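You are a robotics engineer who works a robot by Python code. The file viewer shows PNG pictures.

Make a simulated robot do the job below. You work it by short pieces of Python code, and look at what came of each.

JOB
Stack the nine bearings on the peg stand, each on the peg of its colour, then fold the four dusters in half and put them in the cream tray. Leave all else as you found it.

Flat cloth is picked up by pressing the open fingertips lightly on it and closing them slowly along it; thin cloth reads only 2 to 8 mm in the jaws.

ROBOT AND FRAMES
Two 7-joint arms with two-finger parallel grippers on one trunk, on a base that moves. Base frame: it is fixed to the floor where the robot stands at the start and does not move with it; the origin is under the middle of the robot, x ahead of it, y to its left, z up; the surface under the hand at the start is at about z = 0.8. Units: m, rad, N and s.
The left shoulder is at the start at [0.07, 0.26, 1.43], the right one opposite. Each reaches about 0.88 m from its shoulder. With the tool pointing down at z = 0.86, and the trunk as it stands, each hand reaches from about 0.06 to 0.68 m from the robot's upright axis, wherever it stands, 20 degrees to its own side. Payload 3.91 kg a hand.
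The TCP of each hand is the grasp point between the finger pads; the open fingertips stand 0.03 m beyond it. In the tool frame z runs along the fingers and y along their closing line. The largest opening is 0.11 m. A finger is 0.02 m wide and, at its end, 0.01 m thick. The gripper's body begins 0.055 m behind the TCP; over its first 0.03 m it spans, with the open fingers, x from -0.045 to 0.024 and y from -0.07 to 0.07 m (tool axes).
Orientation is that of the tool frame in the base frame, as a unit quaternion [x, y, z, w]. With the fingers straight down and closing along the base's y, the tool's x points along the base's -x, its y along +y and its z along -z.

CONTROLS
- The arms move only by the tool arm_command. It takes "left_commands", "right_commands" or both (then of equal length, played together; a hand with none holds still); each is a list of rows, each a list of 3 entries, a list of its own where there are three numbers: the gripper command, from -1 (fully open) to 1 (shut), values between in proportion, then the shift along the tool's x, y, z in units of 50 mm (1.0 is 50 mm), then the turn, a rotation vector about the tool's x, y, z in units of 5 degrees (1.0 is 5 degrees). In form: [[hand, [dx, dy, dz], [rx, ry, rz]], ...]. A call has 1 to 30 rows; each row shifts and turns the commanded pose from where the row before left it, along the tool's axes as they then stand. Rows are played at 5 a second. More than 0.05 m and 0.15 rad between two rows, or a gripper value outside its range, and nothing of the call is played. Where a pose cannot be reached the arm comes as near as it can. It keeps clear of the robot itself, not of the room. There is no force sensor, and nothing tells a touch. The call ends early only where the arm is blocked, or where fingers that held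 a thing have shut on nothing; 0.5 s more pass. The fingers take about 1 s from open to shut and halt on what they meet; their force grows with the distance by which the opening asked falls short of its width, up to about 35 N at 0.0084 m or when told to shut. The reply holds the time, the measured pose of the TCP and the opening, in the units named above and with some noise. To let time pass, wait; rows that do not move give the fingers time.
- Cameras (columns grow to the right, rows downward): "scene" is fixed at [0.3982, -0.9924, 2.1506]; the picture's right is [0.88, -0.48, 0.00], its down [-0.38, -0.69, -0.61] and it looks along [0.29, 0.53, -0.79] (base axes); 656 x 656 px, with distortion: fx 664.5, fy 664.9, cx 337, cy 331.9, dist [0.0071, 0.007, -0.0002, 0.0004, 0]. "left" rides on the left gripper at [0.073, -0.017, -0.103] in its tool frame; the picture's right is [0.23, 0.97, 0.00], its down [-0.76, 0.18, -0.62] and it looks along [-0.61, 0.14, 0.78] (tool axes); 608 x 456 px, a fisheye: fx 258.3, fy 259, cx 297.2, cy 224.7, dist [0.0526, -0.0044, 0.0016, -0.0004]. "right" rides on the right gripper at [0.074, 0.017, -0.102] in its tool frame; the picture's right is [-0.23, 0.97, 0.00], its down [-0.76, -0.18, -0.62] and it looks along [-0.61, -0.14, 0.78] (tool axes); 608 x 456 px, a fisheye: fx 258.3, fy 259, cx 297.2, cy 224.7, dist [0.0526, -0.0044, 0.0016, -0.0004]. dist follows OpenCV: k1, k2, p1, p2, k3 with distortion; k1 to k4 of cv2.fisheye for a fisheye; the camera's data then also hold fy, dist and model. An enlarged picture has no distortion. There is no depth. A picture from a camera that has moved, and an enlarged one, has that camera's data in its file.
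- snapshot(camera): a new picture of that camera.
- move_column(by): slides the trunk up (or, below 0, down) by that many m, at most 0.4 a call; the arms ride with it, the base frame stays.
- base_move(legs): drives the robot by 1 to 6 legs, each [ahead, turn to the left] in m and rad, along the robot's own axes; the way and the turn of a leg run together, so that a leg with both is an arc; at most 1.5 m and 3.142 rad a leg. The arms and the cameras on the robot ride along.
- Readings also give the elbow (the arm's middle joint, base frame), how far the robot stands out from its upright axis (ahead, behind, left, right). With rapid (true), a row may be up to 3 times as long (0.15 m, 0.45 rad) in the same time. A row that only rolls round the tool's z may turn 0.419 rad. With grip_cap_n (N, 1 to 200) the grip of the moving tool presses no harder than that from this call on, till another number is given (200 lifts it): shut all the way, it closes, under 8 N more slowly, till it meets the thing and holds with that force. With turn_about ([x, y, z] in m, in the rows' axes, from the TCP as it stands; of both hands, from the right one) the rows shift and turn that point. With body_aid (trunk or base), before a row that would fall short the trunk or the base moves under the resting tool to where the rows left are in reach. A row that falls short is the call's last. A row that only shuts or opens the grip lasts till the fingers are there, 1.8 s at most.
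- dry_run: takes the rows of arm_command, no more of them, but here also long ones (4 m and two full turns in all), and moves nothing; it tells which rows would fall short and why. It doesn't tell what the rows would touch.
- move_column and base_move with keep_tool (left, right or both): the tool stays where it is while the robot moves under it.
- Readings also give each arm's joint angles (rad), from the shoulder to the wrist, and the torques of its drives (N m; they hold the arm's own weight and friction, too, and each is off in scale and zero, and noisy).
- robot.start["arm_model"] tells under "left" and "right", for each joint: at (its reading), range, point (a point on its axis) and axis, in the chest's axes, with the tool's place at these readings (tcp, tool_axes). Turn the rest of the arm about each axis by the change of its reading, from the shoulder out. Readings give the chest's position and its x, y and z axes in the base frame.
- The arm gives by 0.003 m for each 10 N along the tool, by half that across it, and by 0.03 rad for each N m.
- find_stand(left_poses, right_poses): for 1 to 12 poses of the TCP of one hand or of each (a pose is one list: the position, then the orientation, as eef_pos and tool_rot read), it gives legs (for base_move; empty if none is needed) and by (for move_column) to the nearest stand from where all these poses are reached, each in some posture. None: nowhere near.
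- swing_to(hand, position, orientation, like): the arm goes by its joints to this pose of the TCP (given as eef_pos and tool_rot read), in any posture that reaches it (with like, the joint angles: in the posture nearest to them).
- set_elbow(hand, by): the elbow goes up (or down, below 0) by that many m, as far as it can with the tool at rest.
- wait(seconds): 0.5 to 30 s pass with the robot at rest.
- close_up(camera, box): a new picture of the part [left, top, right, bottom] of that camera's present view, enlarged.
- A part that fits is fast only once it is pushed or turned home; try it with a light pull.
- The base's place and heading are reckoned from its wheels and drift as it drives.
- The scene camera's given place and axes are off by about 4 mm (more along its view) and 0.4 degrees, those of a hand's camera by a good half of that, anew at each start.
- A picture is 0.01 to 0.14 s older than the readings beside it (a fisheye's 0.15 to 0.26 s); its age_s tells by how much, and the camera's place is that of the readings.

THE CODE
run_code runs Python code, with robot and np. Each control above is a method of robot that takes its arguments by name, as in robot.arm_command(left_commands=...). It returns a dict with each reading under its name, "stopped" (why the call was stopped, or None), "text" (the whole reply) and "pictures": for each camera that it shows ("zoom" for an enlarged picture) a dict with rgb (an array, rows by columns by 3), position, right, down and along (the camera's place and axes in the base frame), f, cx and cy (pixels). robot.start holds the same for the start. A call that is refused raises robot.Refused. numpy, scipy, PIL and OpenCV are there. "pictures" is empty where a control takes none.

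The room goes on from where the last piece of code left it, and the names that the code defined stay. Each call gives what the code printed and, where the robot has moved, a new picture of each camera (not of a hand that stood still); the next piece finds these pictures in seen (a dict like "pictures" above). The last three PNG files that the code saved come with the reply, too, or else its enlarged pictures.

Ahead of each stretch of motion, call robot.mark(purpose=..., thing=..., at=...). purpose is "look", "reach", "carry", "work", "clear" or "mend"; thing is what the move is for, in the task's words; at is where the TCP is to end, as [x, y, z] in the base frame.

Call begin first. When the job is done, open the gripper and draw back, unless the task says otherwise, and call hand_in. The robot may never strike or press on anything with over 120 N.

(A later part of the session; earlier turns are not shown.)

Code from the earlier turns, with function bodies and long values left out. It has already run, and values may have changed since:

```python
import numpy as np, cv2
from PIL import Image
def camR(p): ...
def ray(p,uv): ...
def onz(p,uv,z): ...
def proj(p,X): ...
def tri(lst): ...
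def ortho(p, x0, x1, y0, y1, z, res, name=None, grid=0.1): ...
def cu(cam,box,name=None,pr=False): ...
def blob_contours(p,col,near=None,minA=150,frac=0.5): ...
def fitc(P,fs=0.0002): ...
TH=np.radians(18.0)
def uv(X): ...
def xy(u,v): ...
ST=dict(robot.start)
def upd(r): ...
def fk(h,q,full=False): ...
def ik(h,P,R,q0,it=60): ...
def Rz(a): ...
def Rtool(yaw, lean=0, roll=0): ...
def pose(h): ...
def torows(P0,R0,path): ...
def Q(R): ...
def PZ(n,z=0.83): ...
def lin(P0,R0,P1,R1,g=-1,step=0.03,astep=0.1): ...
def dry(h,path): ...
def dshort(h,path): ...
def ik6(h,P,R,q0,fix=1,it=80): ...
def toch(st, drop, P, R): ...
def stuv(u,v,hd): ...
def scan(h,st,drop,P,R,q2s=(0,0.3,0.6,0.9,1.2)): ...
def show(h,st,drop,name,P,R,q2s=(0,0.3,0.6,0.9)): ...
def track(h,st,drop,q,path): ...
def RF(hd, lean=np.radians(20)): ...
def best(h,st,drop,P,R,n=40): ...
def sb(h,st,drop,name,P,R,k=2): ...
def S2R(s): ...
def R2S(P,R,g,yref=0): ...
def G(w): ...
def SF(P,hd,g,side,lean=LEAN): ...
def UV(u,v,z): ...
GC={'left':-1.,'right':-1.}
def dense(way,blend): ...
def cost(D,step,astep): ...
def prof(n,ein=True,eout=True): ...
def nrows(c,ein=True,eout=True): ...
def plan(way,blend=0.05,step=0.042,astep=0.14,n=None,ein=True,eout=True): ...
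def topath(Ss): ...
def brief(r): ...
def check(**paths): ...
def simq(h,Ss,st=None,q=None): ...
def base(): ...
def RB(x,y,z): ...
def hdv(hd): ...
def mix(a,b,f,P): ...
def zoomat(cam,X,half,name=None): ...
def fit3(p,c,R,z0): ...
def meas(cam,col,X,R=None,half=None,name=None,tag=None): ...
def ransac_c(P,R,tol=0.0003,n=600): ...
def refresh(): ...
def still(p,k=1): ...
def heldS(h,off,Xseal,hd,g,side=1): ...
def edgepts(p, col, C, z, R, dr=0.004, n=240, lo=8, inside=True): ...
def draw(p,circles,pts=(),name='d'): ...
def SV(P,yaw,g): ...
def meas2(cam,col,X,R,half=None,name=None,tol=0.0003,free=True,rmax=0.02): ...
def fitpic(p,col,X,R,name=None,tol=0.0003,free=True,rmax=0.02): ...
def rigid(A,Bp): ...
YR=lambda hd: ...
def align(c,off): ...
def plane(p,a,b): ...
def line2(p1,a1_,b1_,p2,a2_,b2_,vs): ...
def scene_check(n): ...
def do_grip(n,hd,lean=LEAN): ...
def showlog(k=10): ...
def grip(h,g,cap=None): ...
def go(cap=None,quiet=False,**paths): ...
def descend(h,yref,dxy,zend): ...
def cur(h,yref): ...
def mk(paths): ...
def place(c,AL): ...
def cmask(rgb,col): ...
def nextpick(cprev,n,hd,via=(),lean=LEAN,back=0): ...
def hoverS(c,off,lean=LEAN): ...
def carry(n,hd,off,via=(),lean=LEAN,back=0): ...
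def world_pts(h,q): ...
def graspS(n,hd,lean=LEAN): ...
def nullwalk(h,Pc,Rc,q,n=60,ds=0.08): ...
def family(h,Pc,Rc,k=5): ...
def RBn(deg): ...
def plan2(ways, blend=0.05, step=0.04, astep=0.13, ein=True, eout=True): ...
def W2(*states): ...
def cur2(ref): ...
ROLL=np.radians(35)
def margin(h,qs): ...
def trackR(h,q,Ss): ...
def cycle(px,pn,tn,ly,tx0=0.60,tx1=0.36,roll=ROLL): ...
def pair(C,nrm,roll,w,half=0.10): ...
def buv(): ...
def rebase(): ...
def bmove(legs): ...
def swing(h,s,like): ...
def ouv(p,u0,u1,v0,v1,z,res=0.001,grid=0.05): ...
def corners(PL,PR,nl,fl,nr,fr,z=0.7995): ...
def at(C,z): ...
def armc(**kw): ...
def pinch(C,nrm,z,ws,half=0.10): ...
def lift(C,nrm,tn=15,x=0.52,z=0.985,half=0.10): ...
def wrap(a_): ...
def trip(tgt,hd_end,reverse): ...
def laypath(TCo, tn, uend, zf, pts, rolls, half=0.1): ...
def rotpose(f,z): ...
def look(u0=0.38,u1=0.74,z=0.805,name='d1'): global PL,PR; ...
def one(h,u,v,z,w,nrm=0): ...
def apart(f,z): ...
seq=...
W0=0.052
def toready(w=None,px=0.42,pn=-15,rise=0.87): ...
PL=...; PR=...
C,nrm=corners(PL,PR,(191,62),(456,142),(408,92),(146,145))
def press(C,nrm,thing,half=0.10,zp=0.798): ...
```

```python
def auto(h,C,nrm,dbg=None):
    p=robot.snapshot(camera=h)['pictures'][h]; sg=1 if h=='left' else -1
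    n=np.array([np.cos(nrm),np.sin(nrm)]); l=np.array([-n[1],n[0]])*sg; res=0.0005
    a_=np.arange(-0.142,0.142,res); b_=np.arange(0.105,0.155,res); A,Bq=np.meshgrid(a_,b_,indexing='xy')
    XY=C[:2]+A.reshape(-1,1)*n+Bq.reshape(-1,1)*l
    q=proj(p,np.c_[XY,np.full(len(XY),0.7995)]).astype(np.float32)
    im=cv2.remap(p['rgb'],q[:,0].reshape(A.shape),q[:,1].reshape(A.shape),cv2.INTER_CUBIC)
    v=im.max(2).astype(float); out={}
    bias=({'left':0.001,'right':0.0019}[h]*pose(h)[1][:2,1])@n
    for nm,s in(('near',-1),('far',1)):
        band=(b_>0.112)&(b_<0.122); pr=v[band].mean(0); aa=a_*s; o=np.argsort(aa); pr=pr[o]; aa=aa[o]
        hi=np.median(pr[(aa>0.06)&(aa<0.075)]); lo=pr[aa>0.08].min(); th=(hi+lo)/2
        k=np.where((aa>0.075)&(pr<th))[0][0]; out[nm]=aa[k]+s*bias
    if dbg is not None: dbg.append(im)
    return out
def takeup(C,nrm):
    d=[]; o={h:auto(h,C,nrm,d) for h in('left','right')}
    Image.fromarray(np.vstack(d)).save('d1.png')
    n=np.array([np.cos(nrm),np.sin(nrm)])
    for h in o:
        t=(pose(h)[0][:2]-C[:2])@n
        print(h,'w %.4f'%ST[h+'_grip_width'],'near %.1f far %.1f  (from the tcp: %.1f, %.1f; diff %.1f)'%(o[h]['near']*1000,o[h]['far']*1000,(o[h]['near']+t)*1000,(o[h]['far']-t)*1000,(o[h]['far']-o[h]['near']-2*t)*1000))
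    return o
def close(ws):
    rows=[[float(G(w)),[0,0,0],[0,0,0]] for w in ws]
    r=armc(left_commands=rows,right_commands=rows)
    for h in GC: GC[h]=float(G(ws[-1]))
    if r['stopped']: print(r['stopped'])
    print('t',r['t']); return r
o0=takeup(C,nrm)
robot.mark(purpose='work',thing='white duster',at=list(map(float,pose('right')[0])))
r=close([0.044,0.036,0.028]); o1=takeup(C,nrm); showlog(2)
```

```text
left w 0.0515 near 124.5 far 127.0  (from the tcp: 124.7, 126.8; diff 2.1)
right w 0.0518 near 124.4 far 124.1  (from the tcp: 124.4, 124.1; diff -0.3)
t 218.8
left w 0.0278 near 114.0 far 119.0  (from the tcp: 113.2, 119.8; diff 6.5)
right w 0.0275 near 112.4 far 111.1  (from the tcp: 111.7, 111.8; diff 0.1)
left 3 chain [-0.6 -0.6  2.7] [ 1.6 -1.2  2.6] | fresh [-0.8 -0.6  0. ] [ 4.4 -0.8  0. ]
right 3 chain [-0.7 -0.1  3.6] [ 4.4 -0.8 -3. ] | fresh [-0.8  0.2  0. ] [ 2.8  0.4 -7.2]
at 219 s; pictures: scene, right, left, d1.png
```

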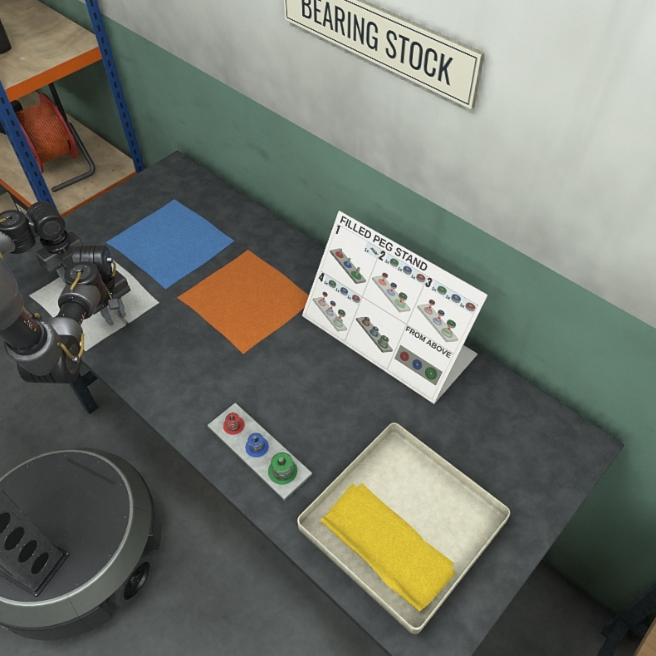

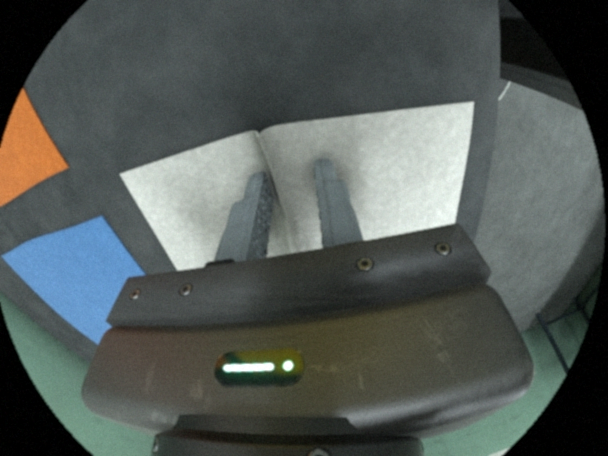

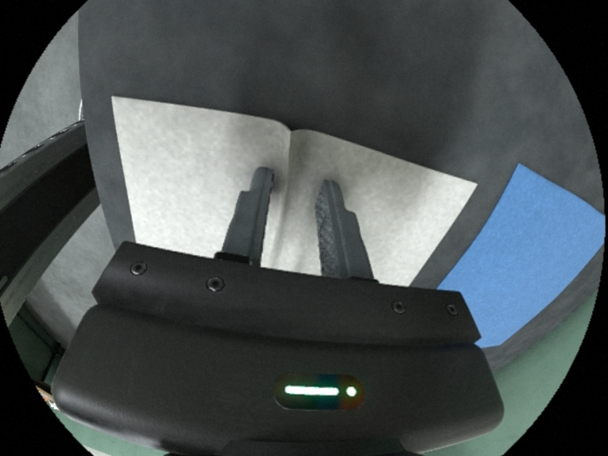

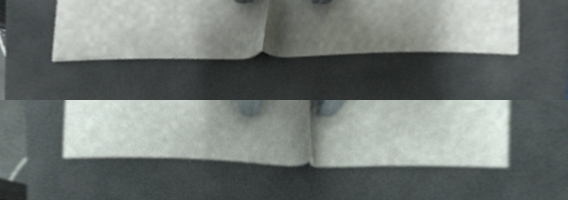

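```python
r=close([0.020,0.013]); o1=takeup(C,nrm)
r=close([0.0,0.0]); o1=takeup(C,nrm); showlog(2)
_=cu('left',[150,70,450,300],'d2'); _=cu('right',[150,70,450,300],'d3')
```

```text
stopped in row 1 (right hand): the held thing left the tool; the commanded pose is now the measured one
t 220.2
left w 0.0195 near 110.0 far 117.0  (from the tcp: 110.4, 116.6; diff 6.3)
right w 0.0195 near 104.4 far 103.1  (from the tcp: 104.9, 102.6; diff -2.4)
t 221.9
left w 0.0022 near 102.5 far 117.5  (from the tcp: 102.0, 118.0; diff 15.9)
right w 0.0026 near 97.4 far 98.6  (from the tcp: 97.6, 98.4; diff 0.9)
left 2 chain [-0.7 -0.6 -0.2] [2.4 3.2 1.6] | fresh [-0.7 -0.6 -0.2] [2.4 3.2 1.6]
right 2 chain [-0.4  0.  -0.1] [ 1.6 -1.2 -0. ] | fresh [-0.4  0.  -0.1] [ 1.6 -1.2 -0. ]
at 222 s; pictures: scene, right, left, d1.png, d2.png, d3.png
```

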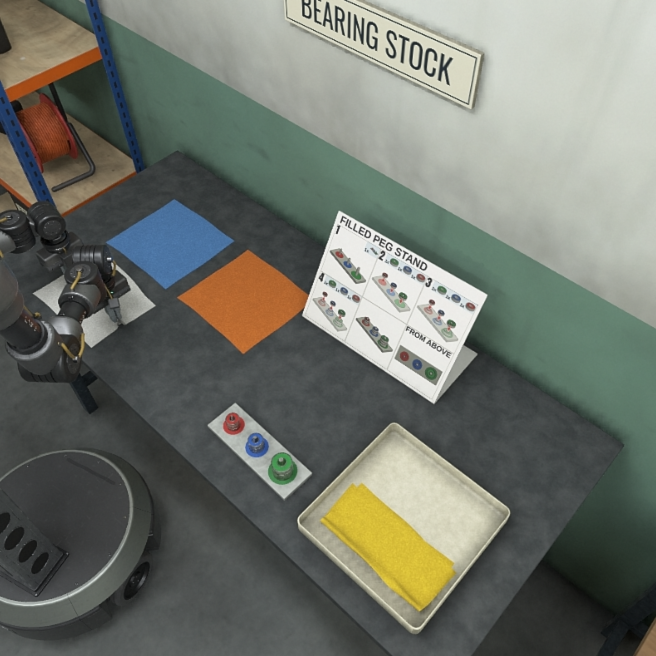

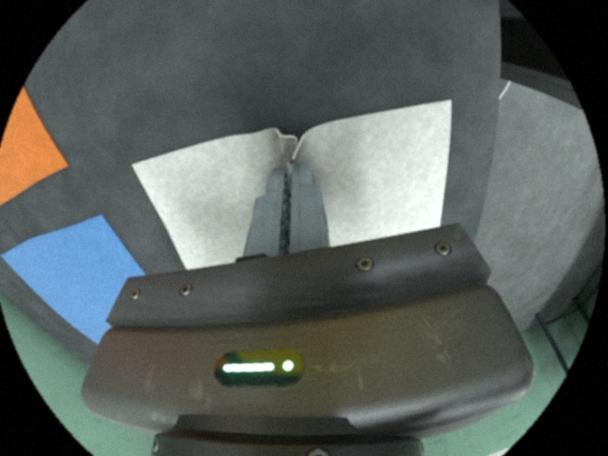

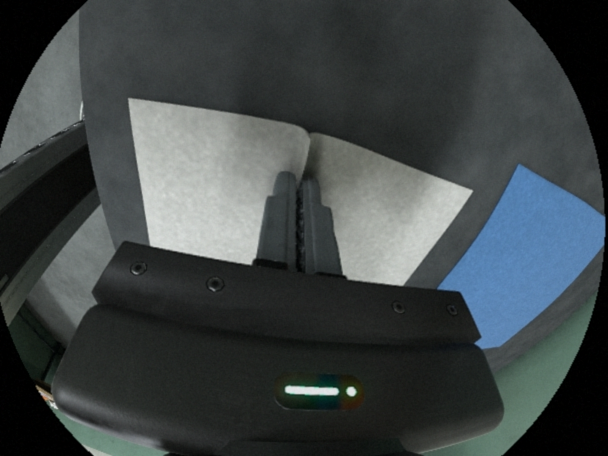

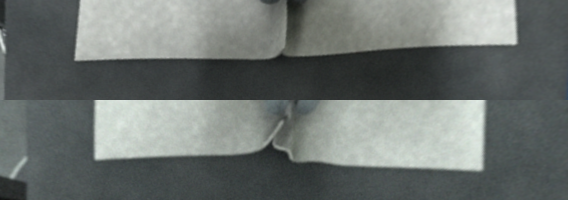

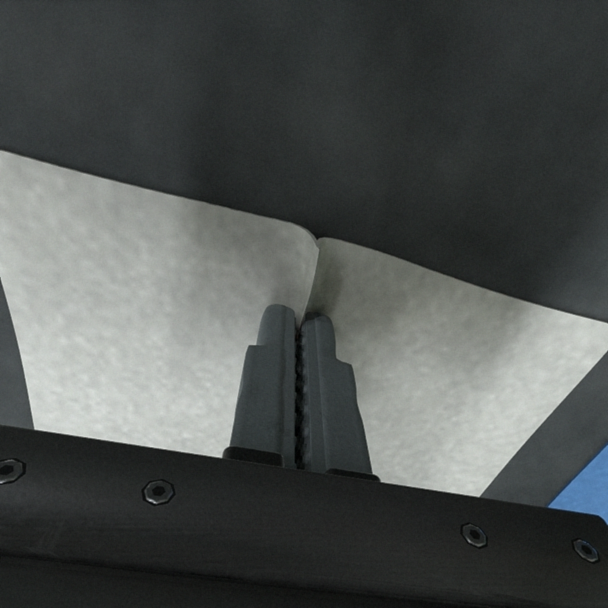

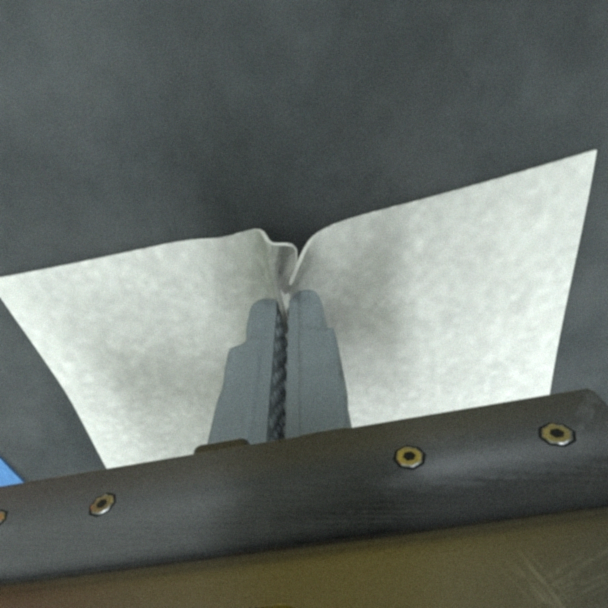

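```python
p=lift(C,nrm)
for h in p: simq(h,p[h])
if check(**p):
    robot.mark(purpose='work',thing='white duster',at=list(map(float,p['right'][-1,:3])))
    go(left=still(p['left'],2),right=still(p['right'],2))
    _=cu('right',[240,60,400,220],'d1'); _=cu('left',[190,50,350,210],'d2')
```

```text
left maxerr 0.0001 
 min [ 0.12 -0.09 -1.29  1.28 -0.08 -1.75 -1.41] 
 max [ 0.58  0.34 -0.37  1.93  0.23 -1.53 -0.28] 
 end [ 0.58  0.34 -1.29  1.93  0.23 -1.75 -0.28] elbow [ 0.28  0.36 -0.3 ]
right maxerr 0.0001 
 min [ 0.09 -0.04 -0.84  1.48 -0.32 -1.66 -1.05] 
 max [ 0.21  0.22 -0.42  1.89 -0.02 -1.41 -0.46] 
 end [ 0.2   0.08 -0.42  1.87 -0.32 -1.41 -1.05] elbow [ 0.17 -0.28 -0.36]
18 rows: every row is in reach
t 226.3 stopped None []
left [0.3943 0.4439 1.009 ] w 0.0022 q [ 0.597  0.342 -1.319  1.93   0.257 -1.751 -0.281] el [0.086, 0.559, 1.129]
right [0.5433 0.3112 1.0087] w 0.0026 q [ 0.208  0.087 -0.424  1.869 -0.349 -1.405 -1.018] el [0.347, -0.034, 1.064]
base [0.0452, 0.1054, 0.581] chest [0.0467, 0.1045, 1.4284]
at 227 s; pictures: scene, right, left, d1.png, d2.png
```

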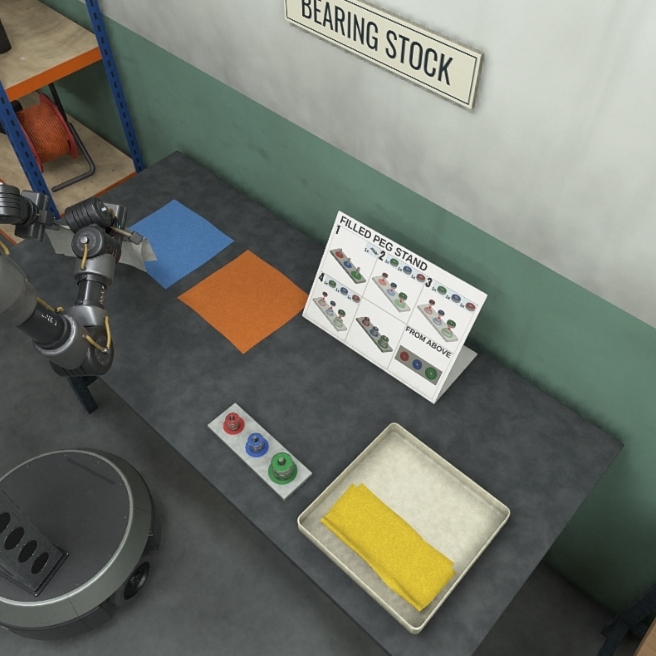

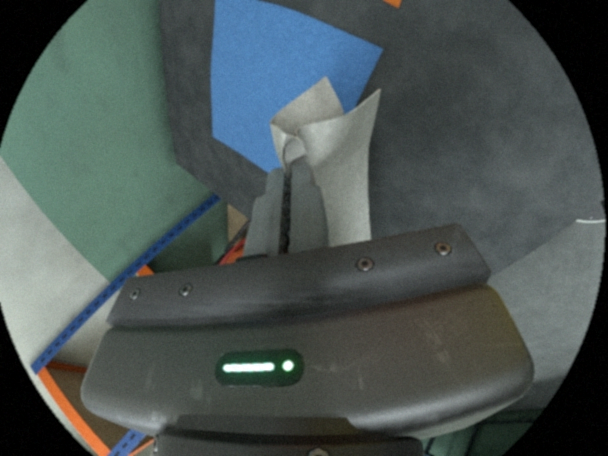

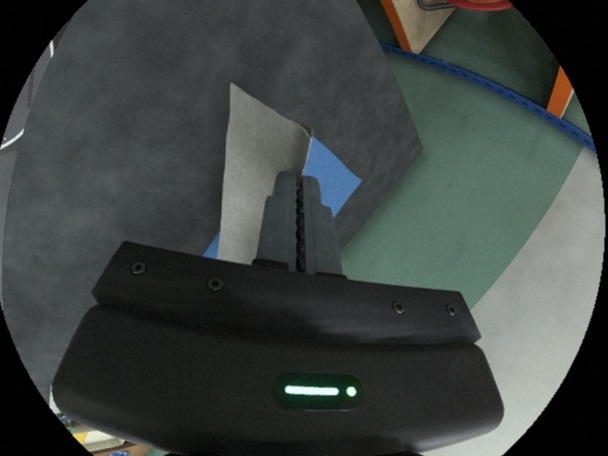

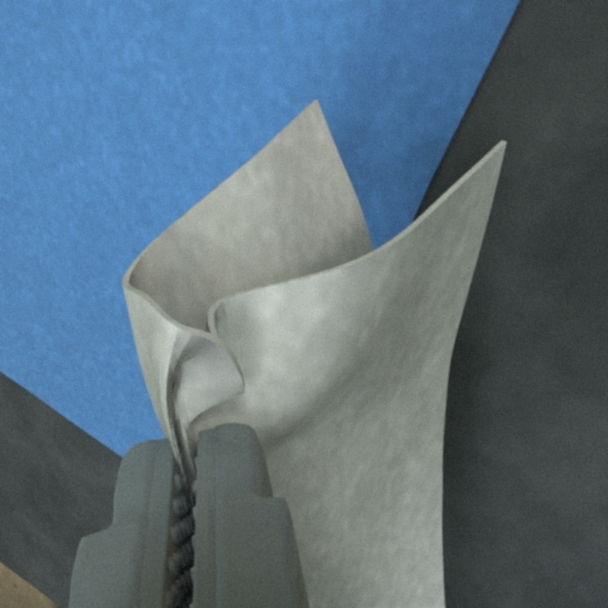

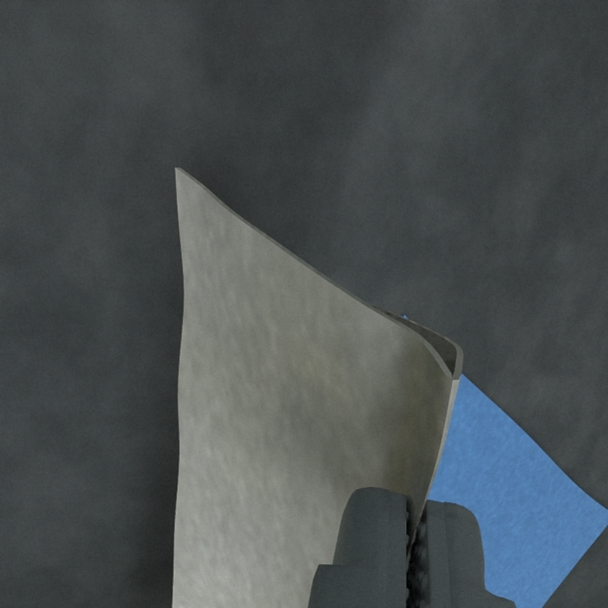

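```python
PR=seen['right']; PL=seen['left']; sc=seen['scene']
def post(p,a_,b_):
    d=ray(p,[a_,b_]); return np.array(p['position'])[:2],d[:,:2].mean(0)/np.linalg.norm(d[:,:2].mean(0)),d
for nm,args in {'right':(PR,(218,197),(38,370)),'left':(PL,(385,48),(590,140)),'scene front':(sc,(8,110),(50,205)),'scene back':(sc,(97,20),(138,165))}.items():
    o,d,dd=post(*args); print(nm,uv(o),np.degrees(np.arctan2(uv(dd[:,:2])[:,1],uv(dd[:,:2])[:,0])))
```

```text
right [0.5872 0.0268] [58.5117 59.1204]
left [0.4124 0.3261] [36.3675 37.1414]
scene front [ 0.072  -1.0669] [72.6533 72.7243]
scene back [ 0.072  -1.0669] [63.3487 63.4845]
at 227 s; pictures: none, as the robot has not moved
```

```python
TC=np.array([0.564,-0.788]); TS=TC-0.48*np.array([np.cos(np.radians(15)),-np.sin(np.radians(15))])
robot.mark(purpose='carry',thing='white duster',at=list(map(float,UV(*TC,0.84))))
r=trip(TS,-15.5,True)
r=upd(robot.wait(seconds=0.6)); rebase(); brief(r); print(buv(),TS)
def traylook():
    global PL,PR
    PL=robot.snapshot(camera='left')['pictures']['left']; PR=robot.snapshot(camera='right')['pictures']['right']
    Image.fromarray(np.hstack([ouv(p_,0.35,0.8,-1.02,-0.56,0.838,0.0008) for p_ in(PL,PR)])).save('d1.png')
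traylook()
```

```text
via heading 91.89359382037333 [[0, np.float64(1.354458331534752)], [np.float64(-0.7584504554541197), 0], [0, np.float64(-1.8918251002348936)]]
t 238.9 base uv [  0.1055  -0.6693 -12.7288]
t 239.6 stopped None []
left [ 0.7758 -0.4658  1.0085] w 0.0022 q [ 0.595  0.342 -1.319  1.929  0.255 -1.751 -0.278] el [0.557, -0.22, 1.129]
right [ 0.8451 -0.6529  1.0088] w 0.0026 q [ 0.211  0.099 -0.443  1.871 -0.34  -1.407 -1.005] el [0.513, -0.87, 1.065]
base [0.3073, -0.6039, 0.094] chest [0.31, -0.6038, 1.4284]
[  0.1056  -0.6693 -12.6142] [ 0.1004 -0.6638]
at 240 s; pictures: scene, right, left, d1.png
```

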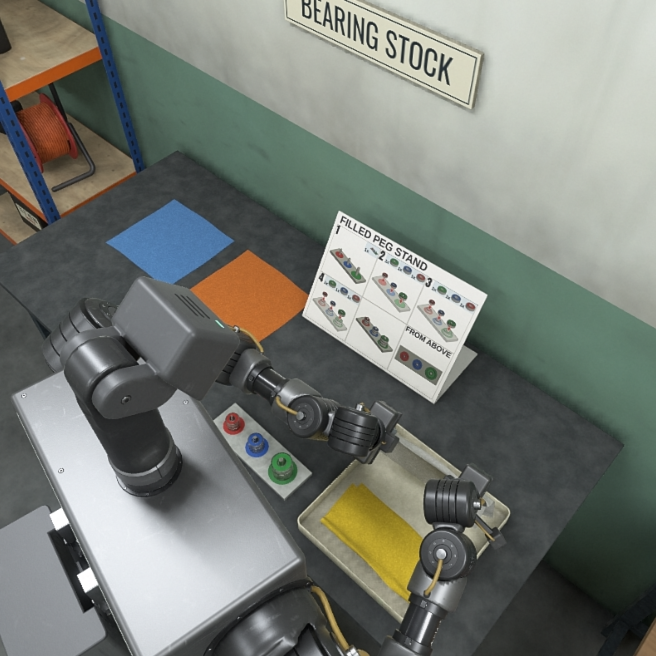

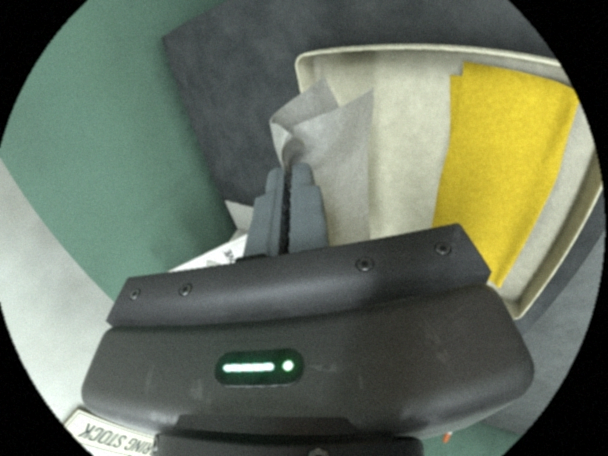

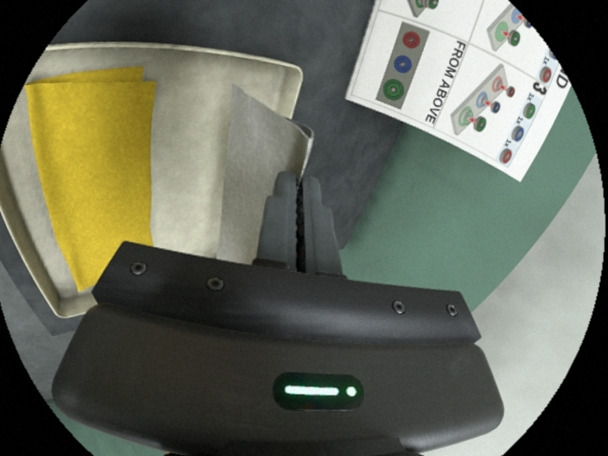

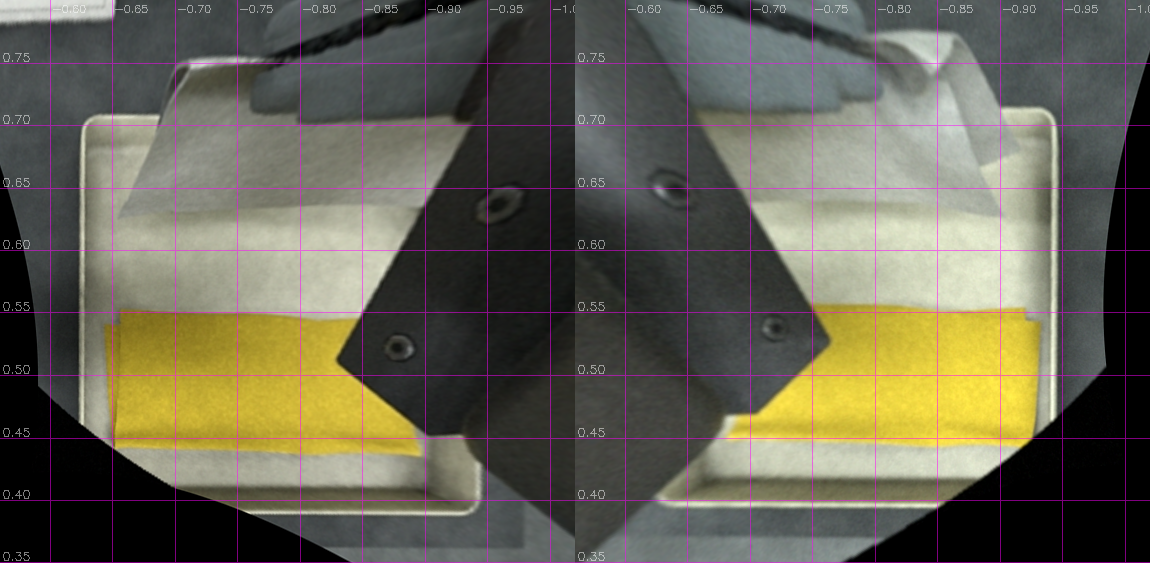

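```python
TCo=(0.551,-0.7845); TN=0.0
s0,Ws=laypath(TCo,TN,0.021,0.802,[(0.112,0.16),(0.122,0.128),(0.108,0.108),(0.078,0.086),(0.04,0.058),(0.012,0.028),(0,0.013)],[35,35,35,33,28,24,22])
p=plan2(W2(s0,*Ws),0.02,step=0.014,astep=0.06)
for h in p: simq(h,p[h])
if check(**p):
    robot.mark(purpose='carry',thing='white duster',at=list(map(float,p['right'][-1,:3])))
    go(left=still(p['left'],2),right=still(p['right'],2)); showlog(2)
    look(u0=0.5,u1=0.74)
    _=cu('scene',[290,415,520,645],'d2')
```

```text
left maxerr 0.0002 
 min [ 0.26  0.19 -1.29  1.5   0.19 -1.73 -0.56] 
 max [ 0.59  0.34 -1.    1.9   0.27 -1.35 -0.31] 
 end [ 0.26  0.19 -1.    1.5   0.19 -1.35 -0.53] elbow [ 0.18  0.3  -0.36]
right maxerr 0.0002 
 min [ 0.2   0.09 -0.64  1.45 -0.34 -1.39 -1.01] 
 max [ 0.39  0.16 -0.44  1.84 -0.15 -1.13 -0.95] 
 end [ 0.2   0.15 -0.6   1.45 -0.22 -1.17 -0.95] elbow [ 0.17 -0.3  -0.36]
21 rows: every row is in reach
t 244.5 stopped None []
left [ 0.7452 -0.4781  0.8431] w 0.0022 q [ 0.262  0.195 -1.011  1.51   0.157 -1.347 -0.497] el [0.463, -0.28, 1.069]
right [ 0.8066 -0.6687  0.8432] w 0.0026 q [ 0.192  0.157 -0.607  1.464 -0.223 -1.168 -0.944] el [0.504, -0.888, 1.064]
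base [0.3073, -0.6039, 0.094] chest [0.3099, -0.6038, 1.4285]
left 23 chain [ 0.4 -0.4  0.3] [-4.3 -1.4 -1.1] | fresh [ 0.4 -0.4  0.3] [-4.3 -1.4 -1.1]
right 23 chain [-0.  -0.8  0.4] [-0.5 -2.2  2.4] | fresh [-0.  -0.8  0.4] [-0.5 -2.2  2.4]
at 245 s; pictures: scene, right, left, d1.png, d2.png
```

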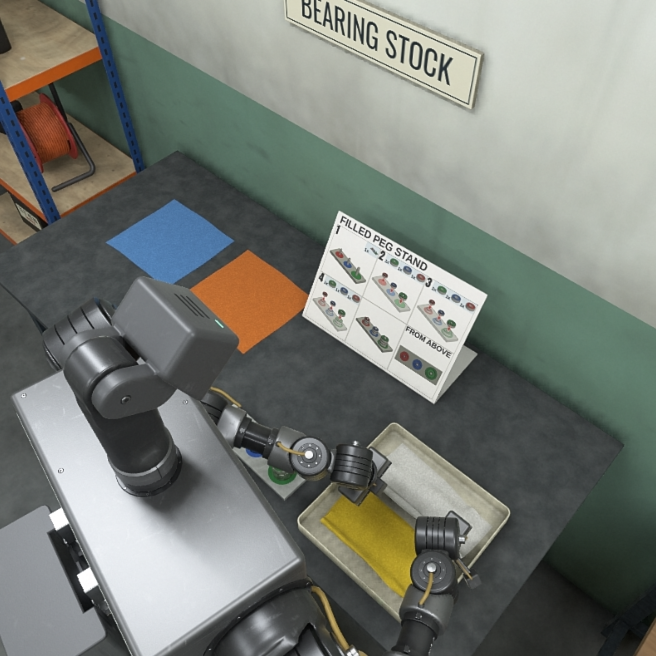

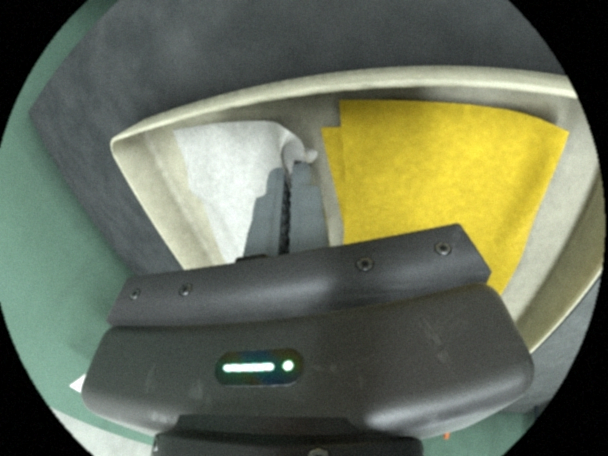

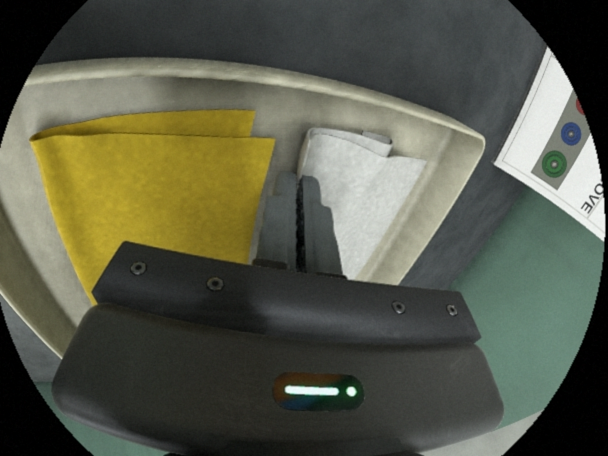

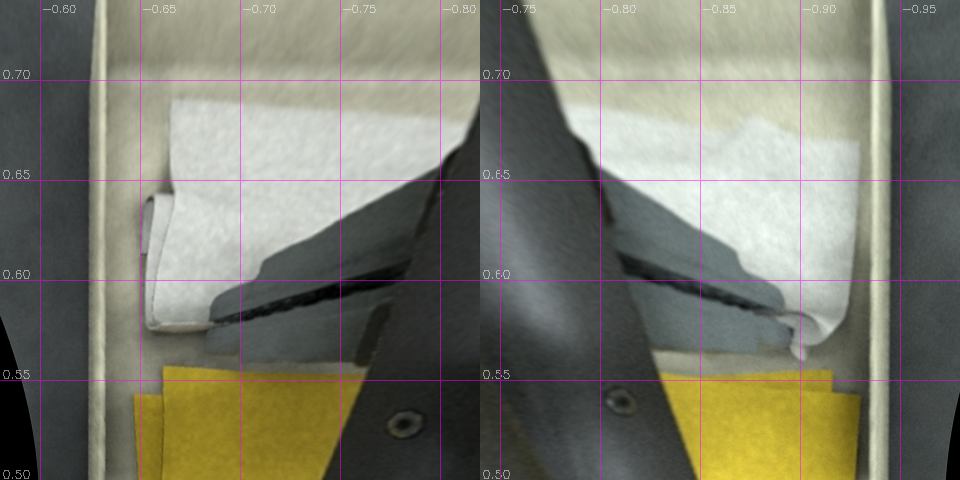

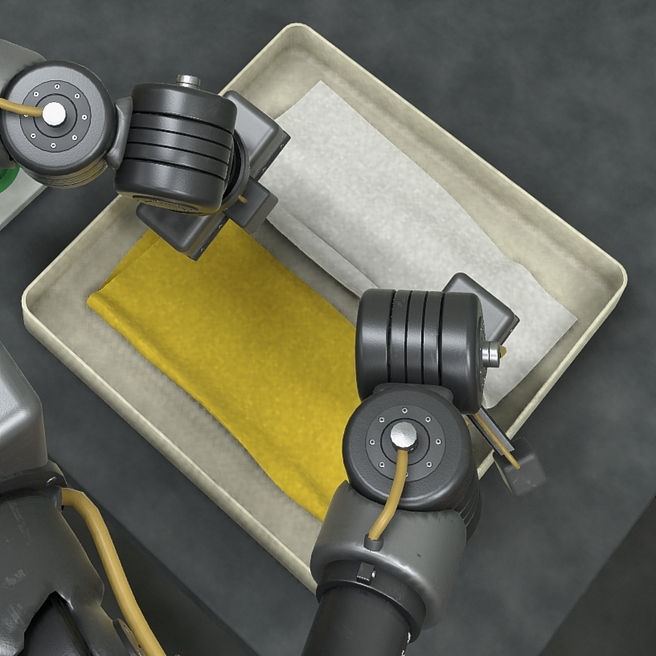

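```python
pts=[(0.025,0.07),(0.075,0.145),(0.135,0.18),(0.175,0.175),(0.172,0.135),(0.11,0.103),(0.055,0.068),(0.012,0.03),(-0.002,0.014)]
s0,Ws=laypath(TCo,TN,0.021,0.802,pts,[25,33,35,35,35,35,30,24,22])
p1=plan2(W2(s0,*Ws[:4]),0.04,step=0.022,astep=0.06)
p2=plan2(W2(*Ws[3:]),0.02,step=0.014,astep=0.06)
p={h:np.vstack([p1[h],p2[h]]) for h in p1}
for h in p: simq(h,p[h])
k=np.linspace(0,len(p['left'])-1,30).astype(int); print(len(p1['left']),len(p2['left']))
if check(left=p['left'][k],right=p['right'][k]):
    robot.mark(purpose='mend',thing='white duster',at=list(map(float,p['right'][-1,:3])))
    go(quiet=True,**p1)
    _=cu('scene',[290,390,540,640],'d3')
    go(left=still(p2['left'],2),right=still(p2['right'],2)); showlog(2)
    look(u0=0.5,u1=0.74)
    _=cu('scene',[290,415,520,645],'d2')
```

```text
left maxerr 0.0002 
 min [ 0.26  0.18 -1.1   1.47  0.1  -1.56 -0.66] 
 max [ 0.53  0.27 -0.81  1.73  0.26 -1.35 -0.48] 
 end [ 0.26  0.19 -1.01  1.51  0.2  -1.35 -0.54] elbow [ 0.18  0.31 -0.36]
right maxerr 0.0002 
 min [ 0.19  0.02 -0.63  1.29 -0.3  -1.31 -0.99] 
 max [ 0.53  0.15 -0.49  1.65 -0.16 -1.11 -0.94] 
 end [ 0.19  0.15 -0.6   1.46 -0.22 -1.17 -0.95] elbow [ 0.17 -0.3  -0.36]
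14 20
30 rows: every row is in reach
t 252.6 stopped None []
left [ 0.7431 -0.4792  0.8444] w 0.0022 q [ 0.26   0.192 -1.028  1.515  0.216 -1.36  -0.541] el [0.462, -0.282, 1.069]
right [ 0.8047 -0.669   0.8442] w 0.0026 q [ 0.187  0.157 -0.611  1.477 -0.208 -1.178 -0.949] el [0.502, -0.889, 1.063]
base [0.3073, -0.6039, 0.094] chest [0.3101, -0.6038, 1.4281]
left 22 chain [ 0.2 -0.9  0.6] [ 4.5  0.  -2.2] | fresh [ 1.  -0.9 -0.5] [ 6.4 -4.2  1. ]
right 22 chain [-0.  -0.5  0.4] [-3.5 -1.  -5.4] | fresh [ 0.6 -0.9 -0.3] [-4.4 -4.7  1.7]
at 253 s; pictures: scene, d3.png, d1.png, d2.png
```

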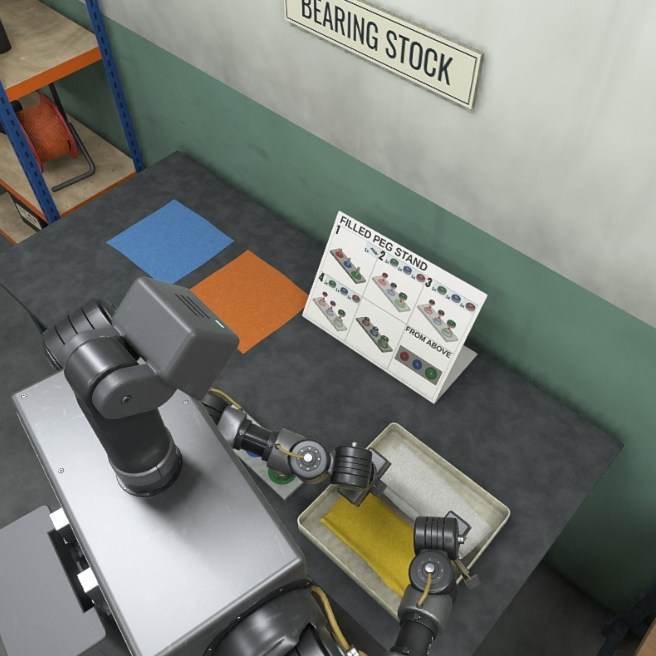

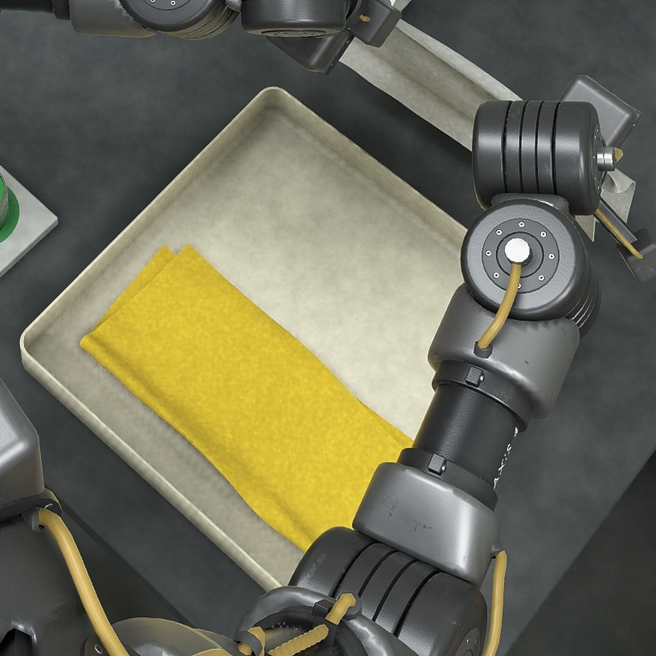

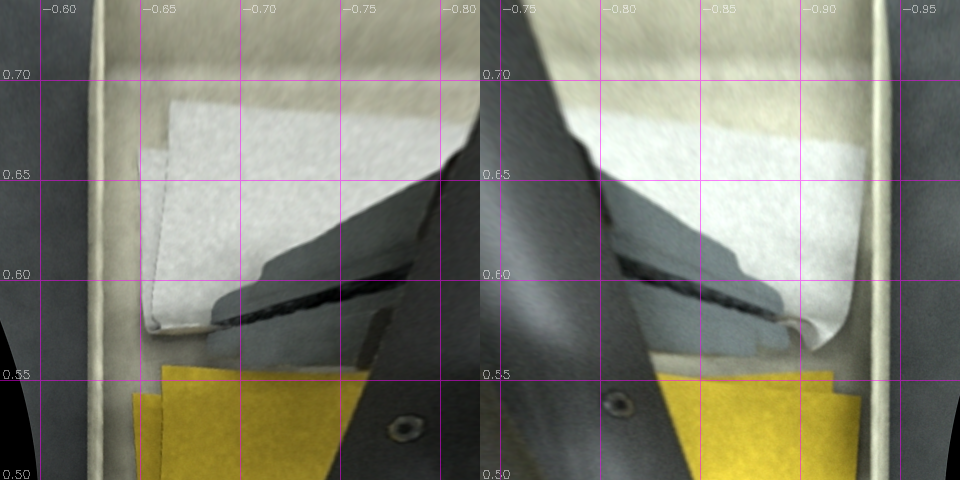

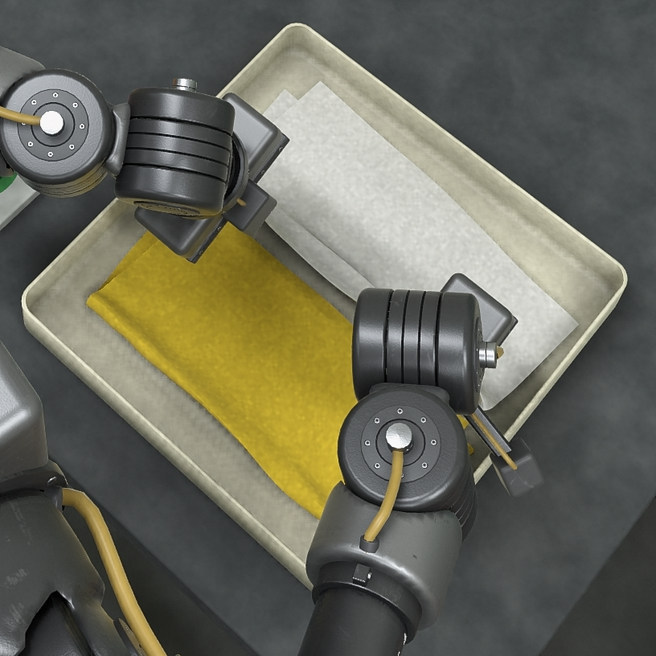

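```python
_=cu('left',[280,95,450,215],'d1'); _=cu('right',[155,95,335,215],'d2'); _=cu('scene',[440,480,520,560],'d3')
```

```text
at 253 s; pictures: d1.png, d2.png, d3.png
```

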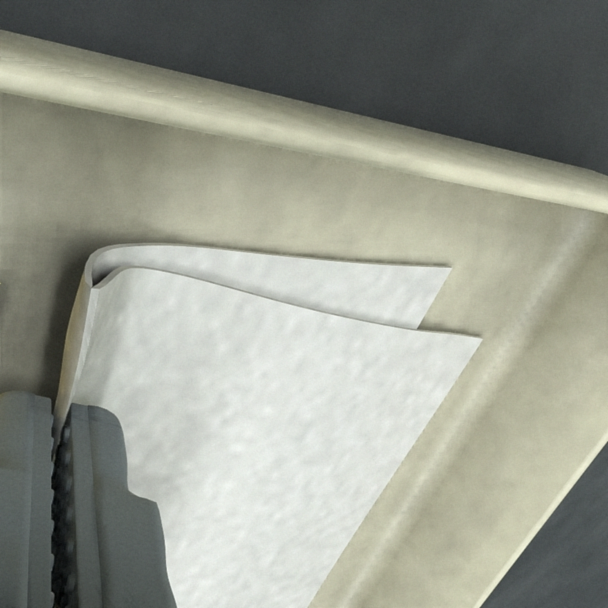

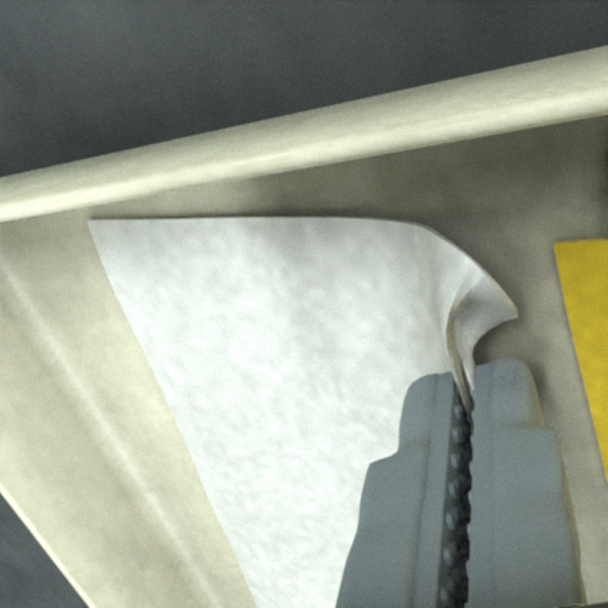

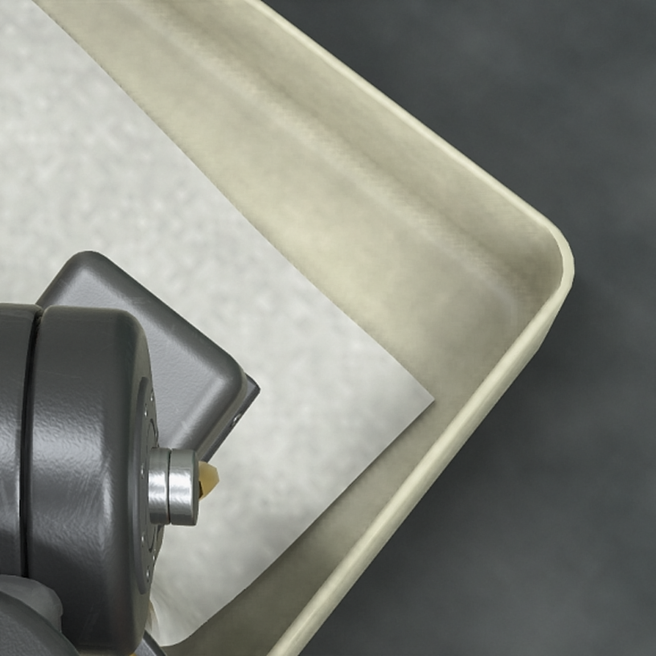

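```python
def release(w=0.03):
    op={h:cur(h,TH+(-np.pi/2 if h=='left' else np.pi/2)) for h in('left','right')}
    for h in op: op[h][6]=G(w)
    return go(quiet=True,**{h:op[h][None] for h in op})
robot.mark(purpose='clear',thing='white duster',at=list(map(float,pose('right')[0]+[0,0,0.04])))
release()
hv={'left':one('left',0.654,-0.649,0.82,0.0),'right':one('right',0.682,-0.815,0.82,0.0)}
s0=cur2(hv); a={h:s0[h].copy() for h in s0}; b={h:hv[h].copy() for h in s0}
for h in a: a[h][2]+=0.045; a[h][4:6]*=0.6; b[h][2]+=0.035
p=plan2(W2(s0,a,b,hv),0.02,step=0.016,astep=0.07)
for h in p: simq(h,p[h])
if check(**p):
    robot.mark(purpose='mend',thing='white duster',at=list(map(float,hv['right'][:3])))
    go(left=still(p['left'],2),right=still(p['right'],2))
    look(u0=0.52,u1=0.74)
```

```text
left maxerr 0.0001 
 min [ 0.19 -0.09 -0.96  1.14 -0.08 -1.63 -1.03] 
 max [ 0.37  0.18 -0.23  1.6   0.18 -1.38 -0.57] 
 end [ 0.37 -0.09 -0.23  1.14 -0.08 -1.51 -1.03] elbow [ 0.23  0.22 -0.34]
right maxerr 0.0066 
 min [ 0.19 -0.33 -0.56  0.22 -0.43 -1.5  -1.36] 
 max [ 0.84  0.13 -0.29  1.52  0.01 -1.11 -0.96] 
 end [ 0.8  -0.32 -0.3   0.3   0.01 -1.14 -1.36] elbow [ 0.34 -0.13 -0.23]
15 rows: right hand would fall short: row 15 (row 15: the arm would meet the robot's body; short by 0.005 m and 0.0 rad; the last pose is in reach with the trunk moved by -0.15 m; with body_aid the robot looks for a place from which the rows are in reach)
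at 253 s; pictures: scene, right, left
```

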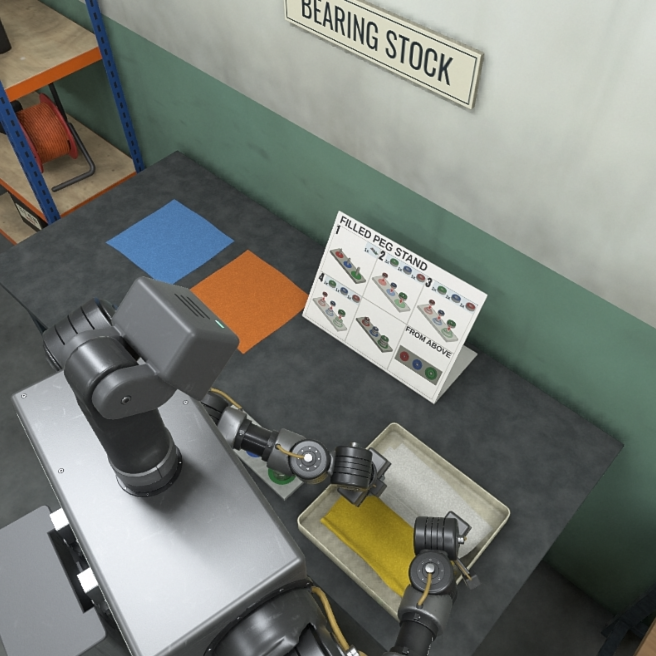

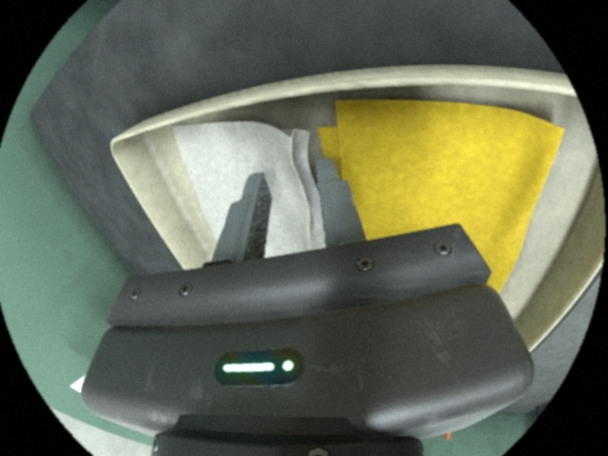

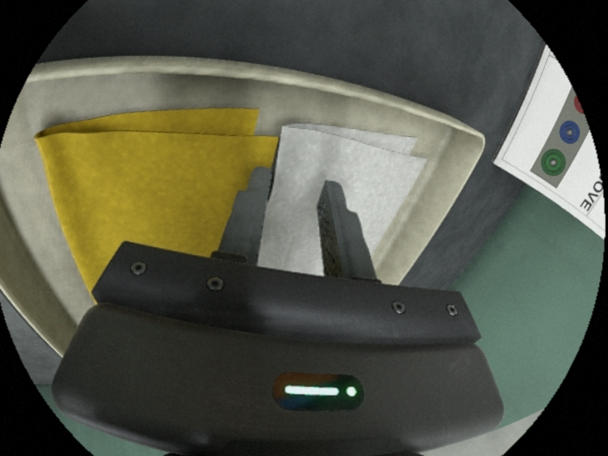

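```python
def one(h,u,v,z,w,nrm=0,roll=0):
    return pair(np.r_[xy(u,v),z],TH+np.radians(nrm),np.radians(roll),w,0)[h]
hv={'left':one('left',0.662,-0.649,0.82,0.0,0,15),'right':one('right',0.684,-0.815,0.82,0.0,0,20)}
s0=cur2(hv); a={h:s0[h].copy() for h in s0}; b={h:hv[h].copy() for h in s0}
for h in a: a[h][2]+=0.04; b[h][2]+=0.03
p=plan2(W2(s0,a,b,hv),0.02,step=0.016,astep=0.07)
for h in p: simq(h,p[h])
if check(**p):
    robot.mark(purpose='mend',thing='white duster',at=list(map(float,hv['right'][:3])))
    go(left=still(p['left'],2),right=still(p['right'],2))
    PL=robot.snapshot(camera='left')['pictures']['left']; PR=robot.snapshot(camera='right')['pictures']['right']
    Image.fromarray(np.hstack([ouv(PL,0.52,0.74,-0.82,-0.58,0.805,0.0005),ouv(PR,0.52,0.74,-0.98,-0.74,0.805,0.0005)])).save('d1.png')
```

```text
left maxerr 0.0001 
 min [ 0.24  0.04 -1.01  1.3  -0.03 -1.47 -0.85] 
 max [ 0.29  0.2  -0.48  1.62  0.21 -1.34 -0.55] 
 end [ 0.29  0.04 -0.49  1.3  -0.02 -1.34 -0.84] elbow [ 0.2   0.26 -0.35]
right maxerr 0.0002 
 min [ 0.18 -0.11 -0.65  0.9  -0.28 -1.3  -0.97] 
 max [ 0.52  0.15 -0.53  1.56 -0.17 -1.05 -0.95] 
 end [ 0.52 -0.11 -0.65  0.9  -0.17 -1.05 -0.97] elbow [ 0.28 -0.2  -0.31]
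14 rows: every row is in reach
t 256.7 stopped None []
left [ 0.8225 -0.4155  0.8498] w 0.0006 q [ 0.284  0.052 -0.499  1.316 -0.033 -1.339 -0.831] el [0.486, -0.321, 1.072]
right [ 0.8928 -0.567   0.8486] w 0.0 q [ 0.517 -0.101 -0.663  0.915 -0.178 -1.061 -0.944] el [0.604, -0.78, 1.115]
base [0.3073, -0.6039, 0.094] chest [0.3101, -0.6037, 1.4282]
at 257 s; pictures: scene, right, left, d1.png
```

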